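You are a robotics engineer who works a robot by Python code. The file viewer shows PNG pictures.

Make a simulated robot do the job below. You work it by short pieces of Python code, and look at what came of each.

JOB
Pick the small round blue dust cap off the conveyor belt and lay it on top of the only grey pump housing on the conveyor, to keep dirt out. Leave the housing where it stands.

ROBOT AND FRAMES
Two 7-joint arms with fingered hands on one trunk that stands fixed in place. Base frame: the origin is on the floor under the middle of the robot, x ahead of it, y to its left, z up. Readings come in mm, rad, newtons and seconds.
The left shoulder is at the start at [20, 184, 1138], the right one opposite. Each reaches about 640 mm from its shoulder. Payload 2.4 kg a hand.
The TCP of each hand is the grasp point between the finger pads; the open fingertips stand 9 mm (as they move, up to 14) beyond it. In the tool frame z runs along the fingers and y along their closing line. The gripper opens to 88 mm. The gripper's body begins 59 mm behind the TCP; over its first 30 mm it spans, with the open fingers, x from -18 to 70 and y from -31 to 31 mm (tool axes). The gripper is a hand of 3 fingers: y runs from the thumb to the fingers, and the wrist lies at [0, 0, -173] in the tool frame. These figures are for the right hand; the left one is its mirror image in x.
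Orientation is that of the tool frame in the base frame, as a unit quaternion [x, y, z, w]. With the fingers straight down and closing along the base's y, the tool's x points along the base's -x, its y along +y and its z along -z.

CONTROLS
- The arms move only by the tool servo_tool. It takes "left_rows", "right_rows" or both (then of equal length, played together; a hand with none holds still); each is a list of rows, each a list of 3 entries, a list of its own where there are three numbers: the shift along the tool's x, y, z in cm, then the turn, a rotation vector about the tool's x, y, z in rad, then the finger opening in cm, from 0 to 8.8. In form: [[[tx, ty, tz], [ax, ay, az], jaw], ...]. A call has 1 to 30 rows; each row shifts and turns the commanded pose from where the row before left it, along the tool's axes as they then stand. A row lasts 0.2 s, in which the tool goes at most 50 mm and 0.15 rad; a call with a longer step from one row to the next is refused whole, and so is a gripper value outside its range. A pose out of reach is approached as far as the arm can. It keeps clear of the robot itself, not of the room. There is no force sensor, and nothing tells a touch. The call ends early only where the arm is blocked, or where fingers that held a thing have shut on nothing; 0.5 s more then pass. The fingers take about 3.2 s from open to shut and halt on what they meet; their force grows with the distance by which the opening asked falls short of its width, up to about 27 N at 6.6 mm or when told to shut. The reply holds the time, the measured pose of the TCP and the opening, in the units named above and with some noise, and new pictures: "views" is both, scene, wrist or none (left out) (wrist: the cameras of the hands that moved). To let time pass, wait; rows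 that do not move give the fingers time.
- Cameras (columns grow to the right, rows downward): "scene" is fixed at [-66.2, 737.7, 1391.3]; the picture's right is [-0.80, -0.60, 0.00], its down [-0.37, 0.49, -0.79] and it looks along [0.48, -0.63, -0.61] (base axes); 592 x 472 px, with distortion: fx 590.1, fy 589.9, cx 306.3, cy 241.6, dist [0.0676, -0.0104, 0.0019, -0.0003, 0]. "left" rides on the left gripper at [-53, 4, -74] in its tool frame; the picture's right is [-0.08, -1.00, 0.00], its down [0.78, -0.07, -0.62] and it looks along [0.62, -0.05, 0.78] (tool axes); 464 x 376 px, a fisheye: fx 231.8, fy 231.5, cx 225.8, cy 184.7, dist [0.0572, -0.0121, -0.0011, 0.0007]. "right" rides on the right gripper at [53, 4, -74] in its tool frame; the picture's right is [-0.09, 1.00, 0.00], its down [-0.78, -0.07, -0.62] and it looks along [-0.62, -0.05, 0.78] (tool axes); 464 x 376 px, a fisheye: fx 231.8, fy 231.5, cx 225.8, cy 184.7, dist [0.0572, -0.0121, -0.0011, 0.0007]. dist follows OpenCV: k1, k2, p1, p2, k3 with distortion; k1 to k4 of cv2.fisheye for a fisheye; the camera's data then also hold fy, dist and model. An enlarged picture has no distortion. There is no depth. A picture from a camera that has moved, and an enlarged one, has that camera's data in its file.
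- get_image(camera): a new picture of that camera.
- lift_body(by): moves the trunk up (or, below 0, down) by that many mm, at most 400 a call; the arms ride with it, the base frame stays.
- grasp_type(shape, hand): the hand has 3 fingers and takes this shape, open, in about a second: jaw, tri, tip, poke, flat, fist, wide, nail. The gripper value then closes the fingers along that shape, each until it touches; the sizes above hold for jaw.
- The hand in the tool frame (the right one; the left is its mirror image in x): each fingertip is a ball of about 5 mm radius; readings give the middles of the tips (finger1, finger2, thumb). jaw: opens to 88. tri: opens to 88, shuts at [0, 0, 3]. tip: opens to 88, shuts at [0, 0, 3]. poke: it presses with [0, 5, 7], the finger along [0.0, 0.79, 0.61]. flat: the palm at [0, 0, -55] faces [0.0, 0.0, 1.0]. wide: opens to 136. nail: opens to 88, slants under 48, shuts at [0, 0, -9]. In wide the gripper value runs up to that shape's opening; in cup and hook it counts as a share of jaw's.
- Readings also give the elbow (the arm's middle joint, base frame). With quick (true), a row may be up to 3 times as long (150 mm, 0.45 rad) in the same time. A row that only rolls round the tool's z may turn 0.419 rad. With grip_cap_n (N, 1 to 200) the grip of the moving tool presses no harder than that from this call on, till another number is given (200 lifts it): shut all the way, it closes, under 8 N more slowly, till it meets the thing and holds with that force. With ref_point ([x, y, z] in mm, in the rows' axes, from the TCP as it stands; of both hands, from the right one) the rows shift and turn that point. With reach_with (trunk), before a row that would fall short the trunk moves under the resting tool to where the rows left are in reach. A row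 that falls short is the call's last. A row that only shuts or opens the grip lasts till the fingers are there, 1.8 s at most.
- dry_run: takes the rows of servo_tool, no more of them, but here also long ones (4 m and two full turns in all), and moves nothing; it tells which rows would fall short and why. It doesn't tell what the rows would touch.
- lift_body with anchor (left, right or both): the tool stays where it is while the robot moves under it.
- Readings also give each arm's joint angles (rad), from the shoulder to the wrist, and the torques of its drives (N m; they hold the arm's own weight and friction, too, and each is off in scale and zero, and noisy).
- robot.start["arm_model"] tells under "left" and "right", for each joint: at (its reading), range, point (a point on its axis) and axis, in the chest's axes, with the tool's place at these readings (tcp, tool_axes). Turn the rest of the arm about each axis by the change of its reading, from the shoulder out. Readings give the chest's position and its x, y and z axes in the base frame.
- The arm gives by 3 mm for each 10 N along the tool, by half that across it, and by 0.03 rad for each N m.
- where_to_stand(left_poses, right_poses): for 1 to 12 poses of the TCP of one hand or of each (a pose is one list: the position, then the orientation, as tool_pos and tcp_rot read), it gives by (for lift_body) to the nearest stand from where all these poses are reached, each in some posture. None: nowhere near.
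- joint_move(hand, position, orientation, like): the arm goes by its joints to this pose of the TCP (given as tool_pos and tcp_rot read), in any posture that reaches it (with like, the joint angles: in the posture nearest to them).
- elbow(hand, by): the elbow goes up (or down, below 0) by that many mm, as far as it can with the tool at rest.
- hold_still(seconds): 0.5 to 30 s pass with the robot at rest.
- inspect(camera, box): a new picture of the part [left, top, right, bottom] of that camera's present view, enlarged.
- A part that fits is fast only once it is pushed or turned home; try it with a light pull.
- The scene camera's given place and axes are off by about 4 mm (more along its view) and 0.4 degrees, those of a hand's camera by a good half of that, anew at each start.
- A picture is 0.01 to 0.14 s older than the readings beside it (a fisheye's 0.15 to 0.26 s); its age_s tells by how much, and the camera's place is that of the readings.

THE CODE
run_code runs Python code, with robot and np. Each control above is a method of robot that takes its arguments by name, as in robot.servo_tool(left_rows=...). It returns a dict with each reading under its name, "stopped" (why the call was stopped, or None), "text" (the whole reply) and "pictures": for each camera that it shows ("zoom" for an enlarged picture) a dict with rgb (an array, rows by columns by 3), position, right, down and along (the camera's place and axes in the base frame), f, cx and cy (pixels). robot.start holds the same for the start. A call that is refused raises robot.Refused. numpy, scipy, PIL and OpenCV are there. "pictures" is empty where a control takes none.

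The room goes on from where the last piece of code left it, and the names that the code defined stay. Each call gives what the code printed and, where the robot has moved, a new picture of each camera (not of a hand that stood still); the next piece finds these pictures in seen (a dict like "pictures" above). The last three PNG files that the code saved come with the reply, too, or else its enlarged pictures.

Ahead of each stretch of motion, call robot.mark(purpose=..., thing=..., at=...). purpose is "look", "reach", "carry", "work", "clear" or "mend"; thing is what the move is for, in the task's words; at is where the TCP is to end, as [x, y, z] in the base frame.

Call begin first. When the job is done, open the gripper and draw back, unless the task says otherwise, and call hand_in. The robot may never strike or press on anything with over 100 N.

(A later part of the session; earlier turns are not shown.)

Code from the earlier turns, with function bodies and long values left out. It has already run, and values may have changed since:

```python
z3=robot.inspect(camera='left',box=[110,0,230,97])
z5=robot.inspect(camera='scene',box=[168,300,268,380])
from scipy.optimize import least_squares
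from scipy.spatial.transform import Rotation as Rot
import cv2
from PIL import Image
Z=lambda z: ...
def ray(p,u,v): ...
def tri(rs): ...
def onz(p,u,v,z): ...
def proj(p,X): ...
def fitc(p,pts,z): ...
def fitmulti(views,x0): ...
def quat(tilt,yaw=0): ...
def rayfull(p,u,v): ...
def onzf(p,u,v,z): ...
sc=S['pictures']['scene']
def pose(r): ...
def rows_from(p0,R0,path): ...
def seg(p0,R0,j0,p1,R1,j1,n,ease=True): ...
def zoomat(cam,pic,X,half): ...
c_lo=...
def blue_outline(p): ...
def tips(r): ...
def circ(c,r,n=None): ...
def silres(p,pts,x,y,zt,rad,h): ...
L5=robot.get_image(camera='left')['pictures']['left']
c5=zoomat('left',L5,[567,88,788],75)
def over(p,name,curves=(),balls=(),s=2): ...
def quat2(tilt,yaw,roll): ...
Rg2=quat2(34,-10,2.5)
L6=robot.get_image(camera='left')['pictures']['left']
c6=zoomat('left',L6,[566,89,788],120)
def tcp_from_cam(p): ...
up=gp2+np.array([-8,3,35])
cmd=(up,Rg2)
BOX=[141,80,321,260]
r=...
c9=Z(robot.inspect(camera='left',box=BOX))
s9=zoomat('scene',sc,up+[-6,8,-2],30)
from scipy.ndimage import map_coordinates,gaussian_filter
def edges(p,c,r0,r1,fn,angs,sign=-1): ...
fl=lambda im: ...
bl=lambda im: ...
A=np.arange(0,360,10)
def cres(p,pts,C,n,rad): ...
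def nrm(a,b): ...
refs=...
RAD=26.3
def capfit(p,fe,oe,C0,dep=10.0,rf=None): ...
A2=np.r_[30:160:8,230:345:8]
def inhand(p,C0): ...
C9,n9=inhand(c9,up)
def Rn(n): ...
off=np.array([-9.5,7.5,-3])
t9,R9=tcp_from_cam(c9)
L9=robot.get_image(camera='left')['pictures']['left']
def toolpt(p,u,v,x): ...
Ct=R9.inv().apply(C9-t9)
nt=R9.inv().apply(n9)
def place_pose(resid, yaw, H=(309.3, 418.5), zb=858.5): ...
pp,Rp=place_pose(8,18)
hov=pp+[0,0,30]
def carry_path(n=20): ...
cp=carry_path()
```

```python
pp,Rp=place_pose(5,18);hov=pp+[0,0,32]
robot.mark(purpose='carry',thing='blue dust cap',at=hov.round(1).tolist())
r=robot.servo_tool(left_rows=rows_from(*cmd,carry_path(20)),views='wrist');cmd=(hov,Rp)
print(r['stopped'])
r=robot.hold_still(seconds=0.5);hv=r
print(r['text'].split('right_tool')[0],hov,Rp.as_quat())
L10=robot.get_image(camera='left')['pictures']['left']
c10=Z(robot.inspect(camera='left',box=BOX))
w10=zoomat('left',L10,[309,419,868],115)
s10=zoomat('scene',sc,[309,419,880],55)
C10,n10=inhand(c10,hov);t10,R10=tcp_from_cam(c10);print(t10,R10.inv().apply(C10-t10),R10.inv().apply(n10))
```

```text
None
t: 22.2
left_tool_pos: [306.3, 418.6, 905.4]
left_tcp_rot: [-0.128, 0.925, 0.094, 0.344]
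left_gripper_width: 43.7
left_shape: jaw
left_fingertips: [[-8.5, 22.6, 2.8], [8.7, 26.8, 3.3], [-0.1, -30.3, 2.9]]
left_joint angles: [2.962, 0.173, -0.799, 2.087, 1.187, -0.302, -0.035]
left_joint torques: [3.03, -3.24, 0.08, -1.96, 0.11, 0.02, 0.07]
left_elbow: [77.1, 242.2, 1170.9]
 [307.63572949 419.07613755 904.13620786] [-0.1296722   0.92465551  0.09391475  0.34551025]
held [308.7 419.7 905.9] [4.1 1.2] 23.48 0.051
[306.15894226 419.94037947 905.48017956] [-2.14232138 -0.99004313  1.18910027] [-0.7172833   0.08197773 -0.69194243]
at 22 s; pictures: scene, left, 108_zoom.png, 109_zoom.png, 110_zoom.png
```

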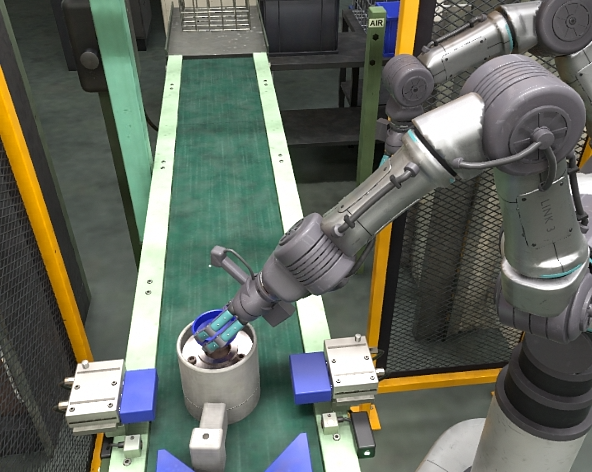

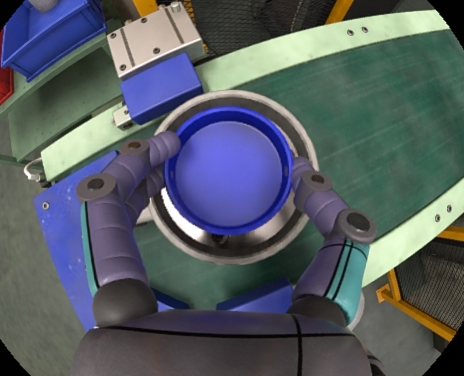

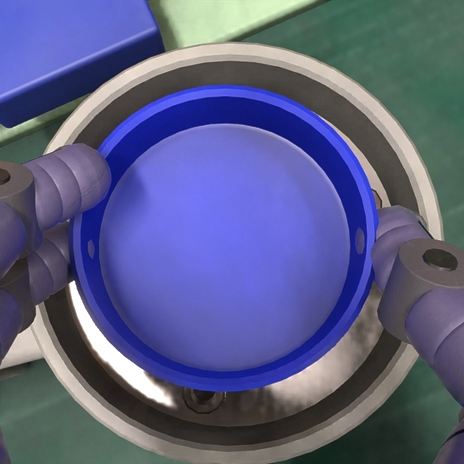

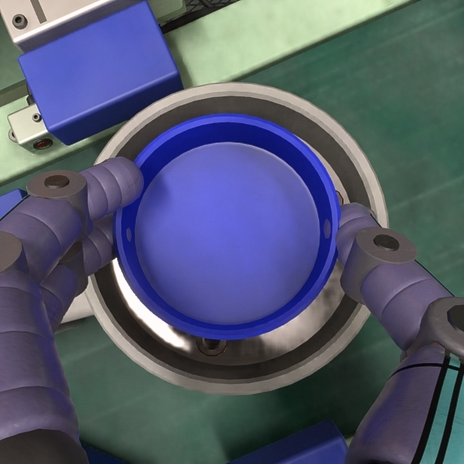

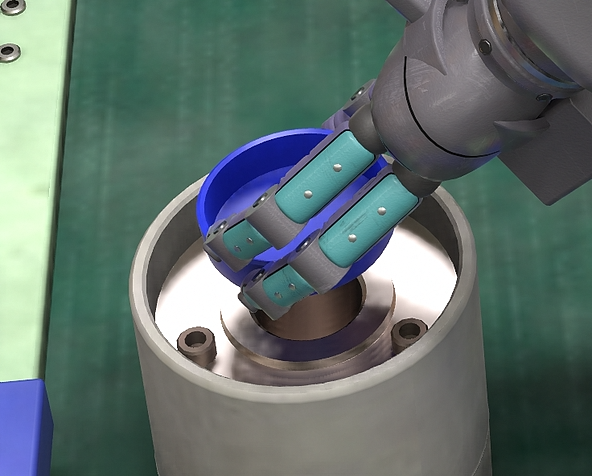

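```python
gray=lambda im:im[...,0]
AA=np.r_[45:150:7,240:340:7]
e_in=edges(w10,(236,237),134,146,gray,AA,sign=1)
e_out=edges(w10,(236,237),149,160,gray,np.r_[45:140:7,265:340:7],sign=-1)
zs=Z(z3)
for zz in (868,871,874,877):
    print(zz,'hover in',fitc(w10,e_in,zz),'out',fitc(w10,e_out,zz))
    print('   start in',fitc(zs,[(158,130),(401,200),(315,321),(250,9)],zz),'scene in',fitc(Z(z5),[(73,272),(501,235),(300,96),(280,411)],zz),'out',fitc(Z(z5),[(50,275),(524,232),(300,80),(150,128),(450,121)],zz))
# scene ratio cap/housing
print('cap in scene',fitc(s10,[(196,213),(300,128),(215,168),(250,142)],905))
print('screw',tri([ray(w10,211,345),ray(zs,309,289)]),tri([ray(w10,211,345),ray(Z(z5),434,335)]))
im=w10['rgb'].copy()
for q in np.vstack([e_in,e_out]): im[int(round(q[1])),int(round(q[0]))]=(255,0,0)
Image.fromarray(im).resize((928,928)).save('a.png')
over(s10,'b.png',curves=[circ(C10,RAD,Rn(n10)),circ(C10-n10*11.5,RAD,Rn(n10)),circ([309.3,418.3,870],42.2)],balls=list(zip(tips(hv),(5.2,5.2,5.8))))
```

```text
868 hover in (array([310. , 419.4,  46.1]), np.float64(1.15)) out (array([310. , 419.3,  50.7]), np.float64(0.25))
   start in (array([308. , 419.4,  43.4]), np.float64(0.17)) scene in (array([310.7, 417.1,  42.4]), np.float64(0.07)) out (array([310.5, 417.5,  46.9]), np.float64(0.75))
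871 hover in (array([309.7, 419.2,  45.1]), np.float64(1.12)) out (array([309.7, 419.1,  49.6]), np.float64(0.24))
   start in (array([308.1, 418.8,  43. ]), np.float64(0.16)) scene in (array([308.6, 418.9,  42.2]), np.float64(0.07)) out (array([308.3, 419.3,  46.6]), np.float64(0.74))
874 hover in (array([309.4, 419.1,  44. ]), np.float64(1.1)) out (array([309.4, 419. ,  48.4]), np.float64(0.24))
   start in (array([308.1, 418.2,  42.5]), np.float64(0.16)) scene in (array([306.4, 420.8,  41.9]), np.float64(0.07)) out (array([306.2, 421.2,  46.3]), np.float64(0.74))
877 hover in (array([309.2, 419. ,  42.9]), np.float64(1.07)) out (array([309.1, 418.9,  47.2]), np.float64(0.23))
   start in (array([308.1, 417.6,  42.1]), np.float64(0.16)) scene in (array([304.2, 422.6,  41.7]), np.float64(0.07)) out (array([304. , 423. ,  46.1]), np.float64(0.74))
cap in scene (array([300. , 423.4,  27.5]), np.float64(0.03))
screw (array([275.2, 412. , 864.6]), [1.0, 1.0]) (array([274.5, 413. , 863.2]), [0.9, 0.9])
at 22 s; pictures: a.png, b.png
```

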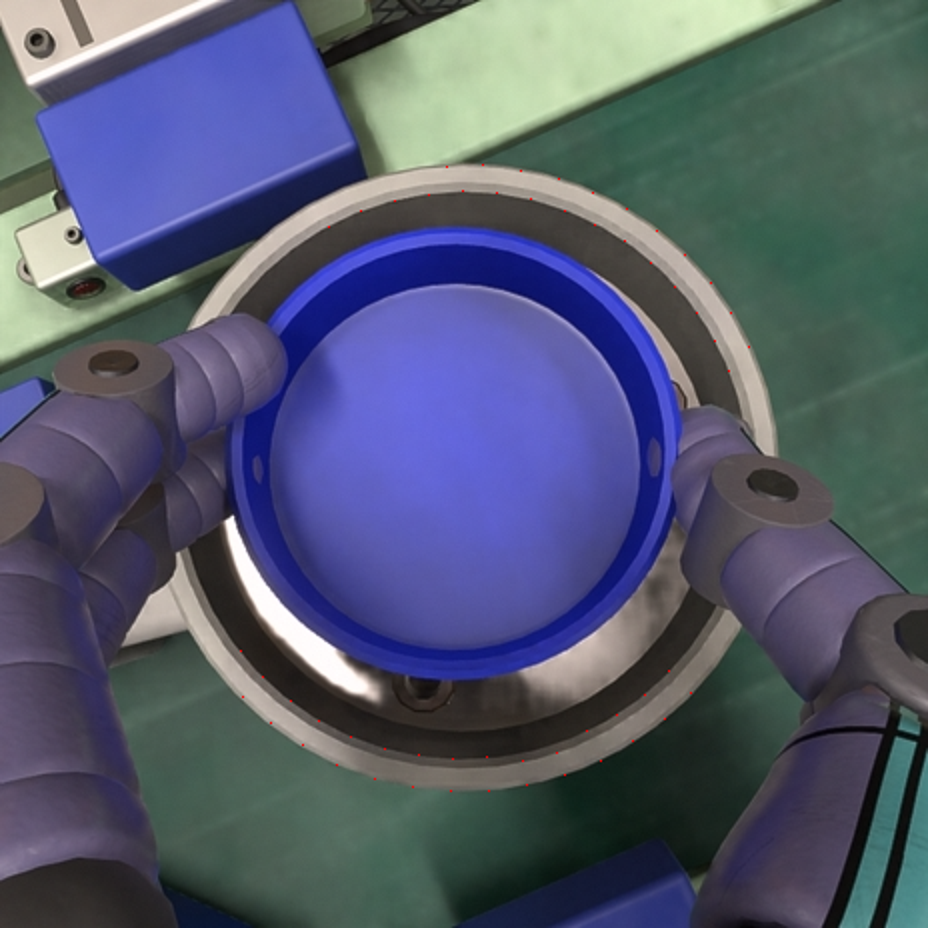

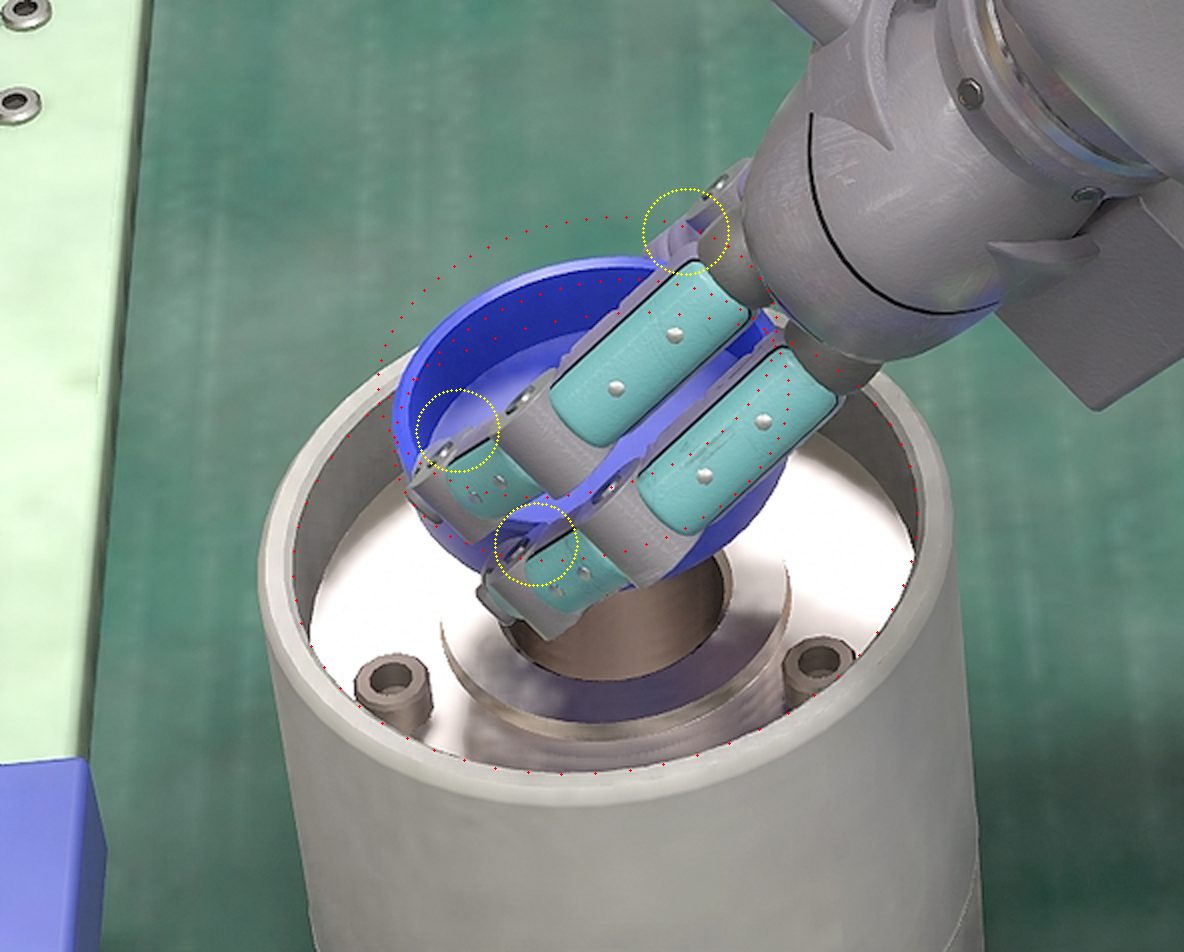

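```python
near=hov+[1.5,-0.3,-22]
robot.mark(purpose='carry',thing='blue dust cap',at=(near+[0,0,-4.5]).round(1).tolist())
r=robot.servo_tool(left_rows=rows_from(*cmd,seg(*cmd,0,near,Rp,0,6)));cmd=(near,Rp)
print(r['stopped'])
r=robot.hold_still(seconds=0.5);nr=r
print(r['text'].split('right_tool')[0],near)
L11=robot.get_image(camera='left')['pictures']['left']
c11=Z(robot.inspect(camera='left',box=BOX))
w11=zoomat('left',L11,[309,419,878],122)
s11=zoomat('scene',sc,[309,419,870],48)
C11,n11=inhand(c11,near)
def rimfit(p,zs_=(875,877,879),c=(309.1,418.9)):
    im=gaussian_filter(p['rgb'][...,0].astype(float),1.0);pts=[]
    for a in np.radians(np.r_[-50:30:6,150:235:6]):
        rr=np.arange(44.6,49.5,0.05);P=np.stack([c[0]+rr*np.cos(a),c[1]+rr*np.sin(a),878+0*rr],1);uv=proj(p,P)
        gq=-np.gradient(map_coordinates(im,[uv[:,1],uv[:,0]],order=1));pts.append(uv[np.argmax(gq)])
    for zz in zs_:
        P=np.array([onz(p,u,v,zz)[:2] for u,v in pts])
        f=least_squares(lambda c:np.linalg.norm(P-c[:2],axis=1)-c[2],[*c,46],loss='cauchy',f_scale=0.1)
        print('rim',zz,f.x.round(2),np.median(np.abs(f.fun)).round(2))
rimfit(w10);rimfit(w11)
```

```text
None
t: 24.3
left_tool_pos: [307.9, 418.4, 881.8]
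left_tcp_rot: [-0.128, 0.925, 0.094, 0.344]
left_gripper_width: 43.7
left_shape: jaw
left_fingertips: [[-8.5, 22.6, 2.8], [8.7, 26.8, 3.3], [-0.1, -30.3, 2.9]]
left_joint angles: [2.901, 0.202, -0.796, 2.122, 1.529, -0.298, -0.377]
left_joint torques: [3.4, -3.14, -0.08, -1.86, 0.09, -0.03, 0.07]
left_elbow: [95.2, 250.7, 1161.0]
 [309.13572949 418.77613755 882.13620786]
held [308.9 417.9 883. ] [3.7 1.2] 23.5 0.035
rim 875 [309.25 419.09  48.01] 0.06
rim 877 [309.06 419.    47.21] 0.06
rim 879 [308.87 418.91  46.42] 0.06
rim 875 [308.53 418.44  48.49] 0.06
rim 877 [308.32 418.31  47.5 ] 0.06
rim 879 [308.1  418.17  46.51] 0.06
at 24 s; pictures: scene, left, 115_zoom.png, 116_zoom.png, 117_zoom.png
```

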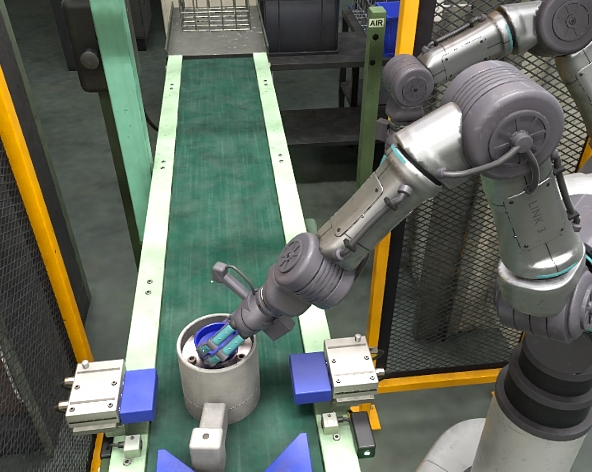

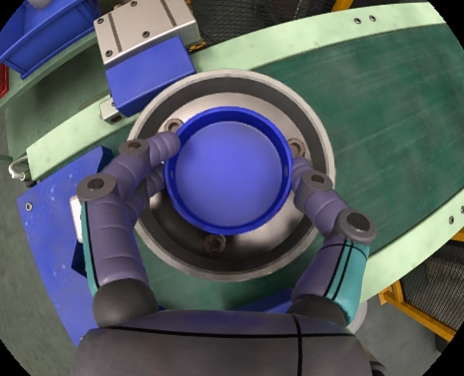

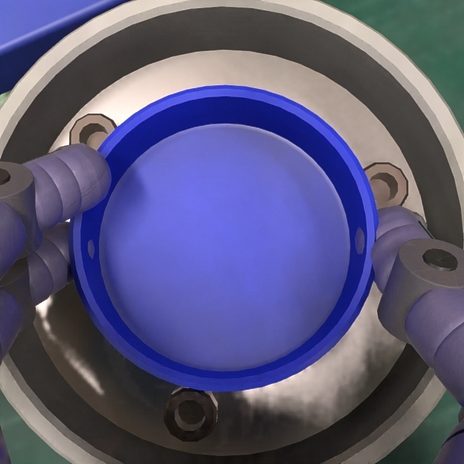

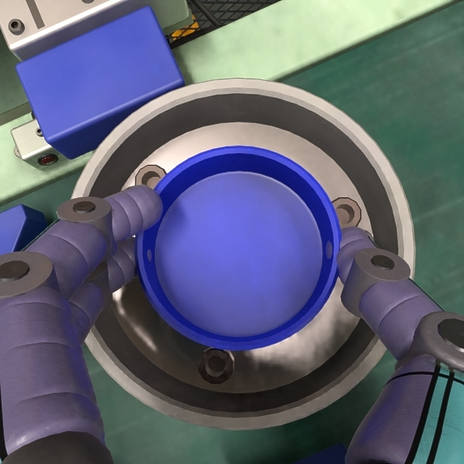

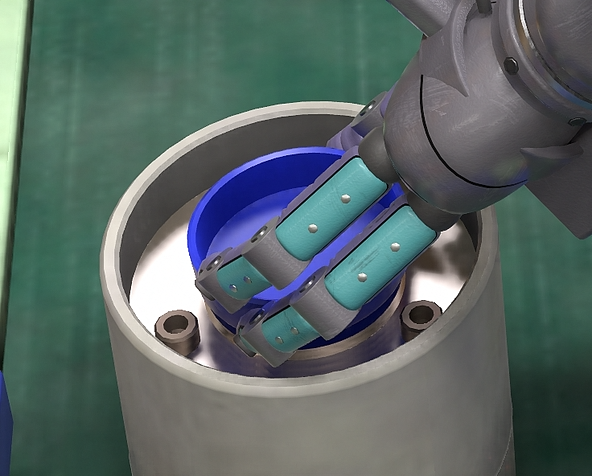

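```python
for zz in (860,861,862): print('scene screws',zz,fitc(Z(z5),[(302,158),(141,346),(434,335)],zz))
for zz in (866,868,870,872): print('hand screws',zz,fitc(c11,[(93,133),(386,184),(191,414)],zz))
for zz in (862,864,866): print('floor',zz,fitc(c11,[(225,49),(425,195),(100,88),(340,83),(220,456),(330,420)],zz))
def scfit(p,pts,rad,n):
    out=[]
    for zz in (870,872,874,876):
        f=least_squares(lambda c:cres(p,pts,np.array([*c,zz]),n,rad),[309,418]);out.append((zz,f.x.round(1).tolist(),np.abs(f.fun).max().round(2)))
    return out
e=edges(s11,(298,228),75,120,bl,np.r_[175:285:8])
print(scfit(s11,e,26.1,n11))
print(tips(nr))
```

```text
scene screws 860 (array([309.7, 417.7,  33.2]), np.float64(0.0))
scene screws 861 (array([309. , 418.3,  33.2]), np.float64(0.0))
scene screws 862 (array([308.3, 418.9,  33.1]), np.float64(0.0))
hand screws 866 (array([309.2, 418.4,  34.6]), np.float64(0.0))
hand screws 868 (array([309. , 418.3,  34. ]), np.float64(0.0))
hand screws 870 (array([308.8, 418.2,  33.3]), np.float64(0.0))
hand screws 872 (array([308.6, 418. ,  32.7]), np.float64(0.0))
floor 862 (array([308.9, 418.3,  42.4]), np.float64(0.76))
floor 864 (array([308.7, 418.2,  41.6]), np.float64(0.75))
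floor 866 (array([308.5, 418.1,  40.9]), np.float64(0.74))
[(870, [314.1, 414.8], np.float64(0.18)), (872, [312.6, 416.0], np.float64(0.21)), (874, [311.0, 417.3], np.float64(0.23)), (876, [309.4, 418.5], np.float64(0.26))]
[[309.00497708 442.0575093  887.2727762 ]
 [295.48234244 443.2135487  875.89156689]
 [318.89235284 390.40712994 877.1013401 ]]
at 24 s; pictures: none, as the robot has not moved
```

```python
dn=near+[0.3,0.3,-4.5]
robot.mark(purpose='carry',thing='blue dust cap',at=dn.round(1).tolist())
r=robot.servo_tool(left_rows=rows_from(*cmd,seg(*cmd,0,dn,Rp,0,3)));cmd=(dn,Rp)
print(r['stopped'],r['text'].split('right_tool')[0])
s12=zoomat('scene',sc,[309,419,870],48)
robot.mark(purpose='clear',thing='blue dust cap',at=dn.round(1).tolist())
r=robot.servo_tool(left_rows=[[[0,0,0],[0,0,0],5.55]],views='wrist')
print(r['stopped'],r['text'].split('right_tool')[0])
c13=Z(robot.inspect(camera='left',box=BOX))
s13=zoomat('scene',sc,[309,419,870],48)
```

```text
None t: 25.4
left_tool_pos: [307.8, 419.0, 877.6]
left_tcp_rot: [-0.128, 0.925, 0.094, 0.344]
left_gripper_width: 43.7
left_shape: jaw
left_fingertips: [[-7.9, 24.6, 3.4], [8.7, 26.8, 3.3], [-0.1, -30.3, 2.9]]
left_joint angles: [2.826, 0.154, -0.84, 2.126, 1.623, -0.391, -0.429]
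left_joint torques: [3.02, -2.58, -0.63, -1.47, -0.01, 0.01, 0.11]
left_elbow: [111.1, 240.0, 1160.3]

None t: 26.8
left_tool_pos: [309.1, 418.8, 877.2]
left_tcp_rot: [-0.127, 0.925, 0.094, 0.345]
left_gripper_width: 52.8
left_shape: jaw
left_fingertips: [[-8.4, 29.8, 2.8], [7.9, 31.5, 4.4], [0.3, -33.1, 3.0]]
left_joint angles: [2.824, 0.152, -0.836, 2.126, 1.625, -0.391, -0.429]
left_joint torques: [3.07, -2.23, -1.19, -1.85, 0.17, 0.33, 0.08]
left_elbow: [111.1, 240.0, 1160.3]
at 27 s; pictures: scene, left, 120_zoom.png, 122_zoom.png, 123_zoom.png
```

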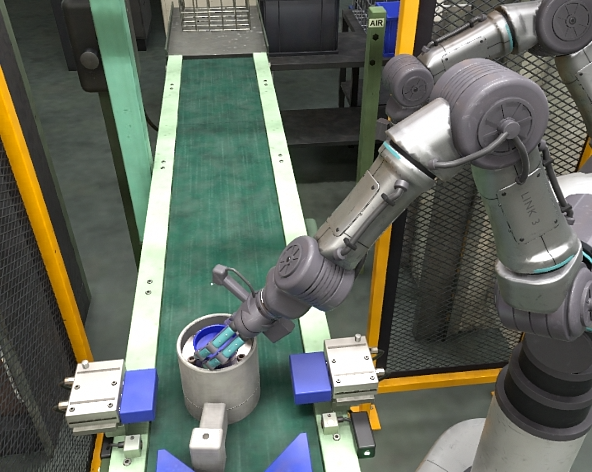

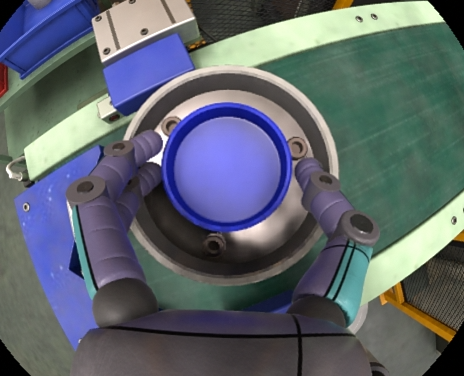

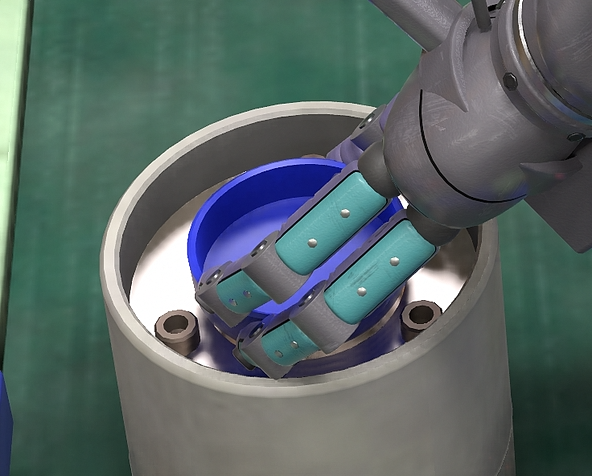

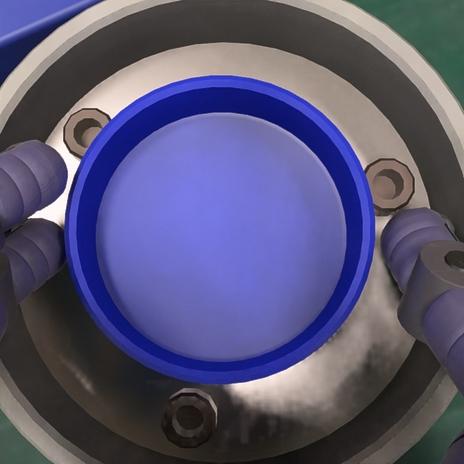

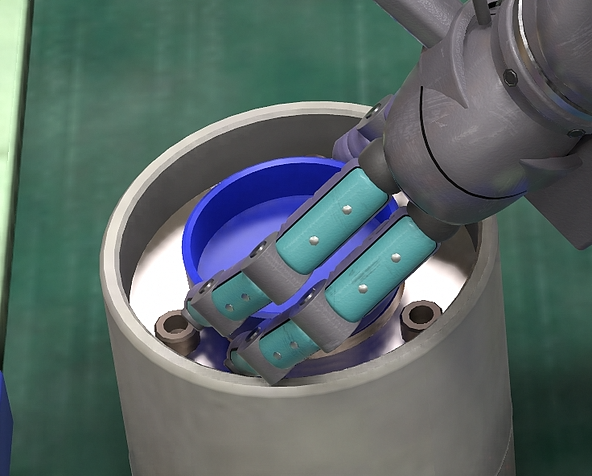

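```python
end=dn+[-22,-10,105]
robot.mark(purpose='clear',thing='blue dust cap',at=end.round(1).tolist())
offs=[([0,0,1.5],5.55),([-0.2,0.2,5],5.55),([-0.3,0.3,11],5.55),([-0.3,0.3,20],5.55),([-1,0,32],5.55),([-4,-1.5,47],6.1),([-8,-3.5,62],6.65),([-13,-6,77],7.2),([-17,-8,90],7.75),([-20.5,-9.5,100],8.3),([-22,-10,105],8.8)]
rowsL=rows_from(*cmd,[(dn+o,Rp,j) for o,j in offs])
d=robot.dry_run(left_rows=rowsL)['text'];print(d)
if d.startswith('every'):
    r=robot.servo_tool(left_rows=rowsL,views='wrist');cmd=(end,Rp)
    print(r['stopped'])
    r=robot.hold_still(seconds=1.0);print(r['text'].split('right_tool')[0])
    L14=robot.get_image(camera='left')['pictures']['left']
    w14=zoomat('left',L14,[309,419,875],70)
    s14=Z(robot.inspect(camera='scene',box=[168,300,268,380]))
```

```text
every row is in reach
left fingertips at the last pose, as now bent (base frame): [[285.0, 440.0, 988.0], [273.0, 439.0, 977.0], [299.0, 378.0, 978.0]]
None
t: 30.5
left_tool_pos: [286.2, 408.5, 983.7]
left_tcp_rot: [-0.128, 0.925, 0.094, 0.346]
left_gripper_width: 87.9
left_shape: jaw
left_fingertips: [[-8.1, 49.9, 3.8], [7.6, 49.6, 3.2], [-0.1, -49.5, 3.4]]
left_joint angles: [2.791, -0.208, -1.176, 1.99, 1.175, -0.878, 0.159]
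left_joint torques: [3.28, -1.32, -1.27, -2.1, 0.2, 0.05, 0.07]
left_elbow: [110.8, 160.6, 1163.8]
at 30 s; pictures: scene, left, 129_zoom.png, 130_zoom.png
```

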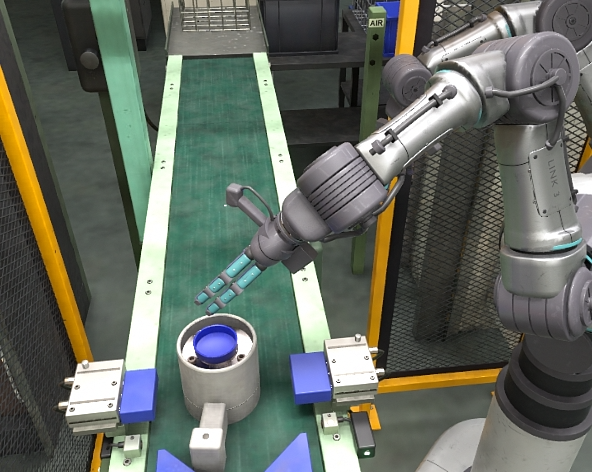

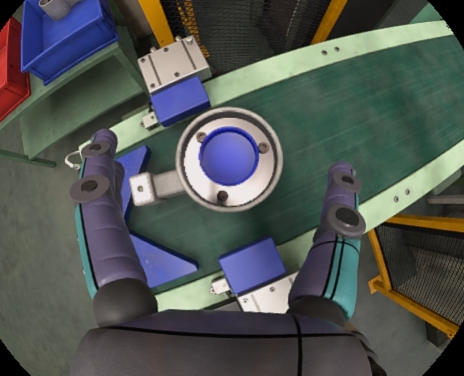

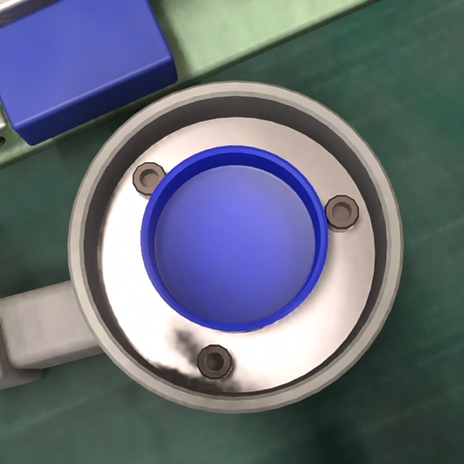

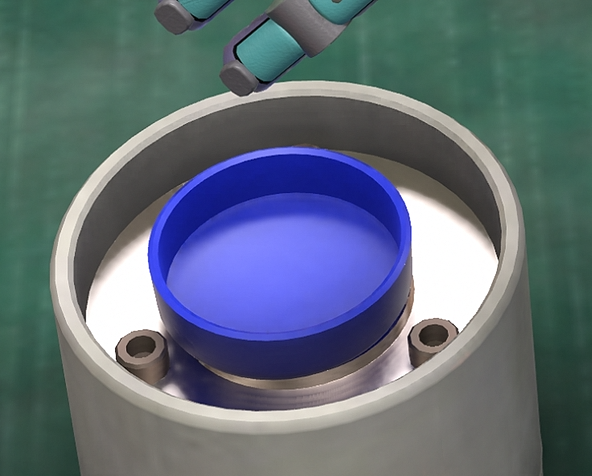

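```python
fe=edges(w14,(235,245),70,86,fl,np.r_[0:60:10,130:360:10]);oe=edges(w14,(234,239),85,102,bl,A)
x,e=capfit(w14,fe,oe,[309,419,878]);print('cap',x[:3].round(1),np.degrees(x[3:5]).round(1),e)
rimfit(w14)
print('scene cap',fitc(s14,[(148,252),(411,228),(285,147),(275,341)],870))
print('screws now/before',onz(s14,141,346,861).round(1),onz(Z(z5),141,346,861).round(1))
a=cv2.cvtColor(Z(z5)['rgb'],cv2.COLOR_RGB2GRAY);b=cv2.cvtColor(s14['rgb'],cv2.COLOR_RGB2GRAY)
for (u,v) in ((141,346),(436,335)):
    m=cv2.matchTemplate(b[v-35:v+35,u-35:u+35],a[v-20:v+20,u-20:u+20],cv2.TM_CCOEFF_NORMED);print('screw shift px',np.array(cv2.minMaxLoc(m)[3])-15)
```

```text
cap [310.6 418.9 878.6] [ 0.3 -0.1] 0.04582780705538525
rim 875 [309.07 418.47  47.41] 0.07
rim 877 [308.75 418.31  46.93] 0.07
rim 879 [308.43 418.16  46.46] 0.07
scene cap (array([311.5, 418.3,  26.1]), np.float64(0.02))
screws now/before [320.4 449.4 861. ] [320.4 449.4 861. ]
screw shift px [0 0]
screw shift px [0 0]
at 30 s; pictures: none, as the robot has not moved
```

Request:
hand_in()

```text
Handed in.
```

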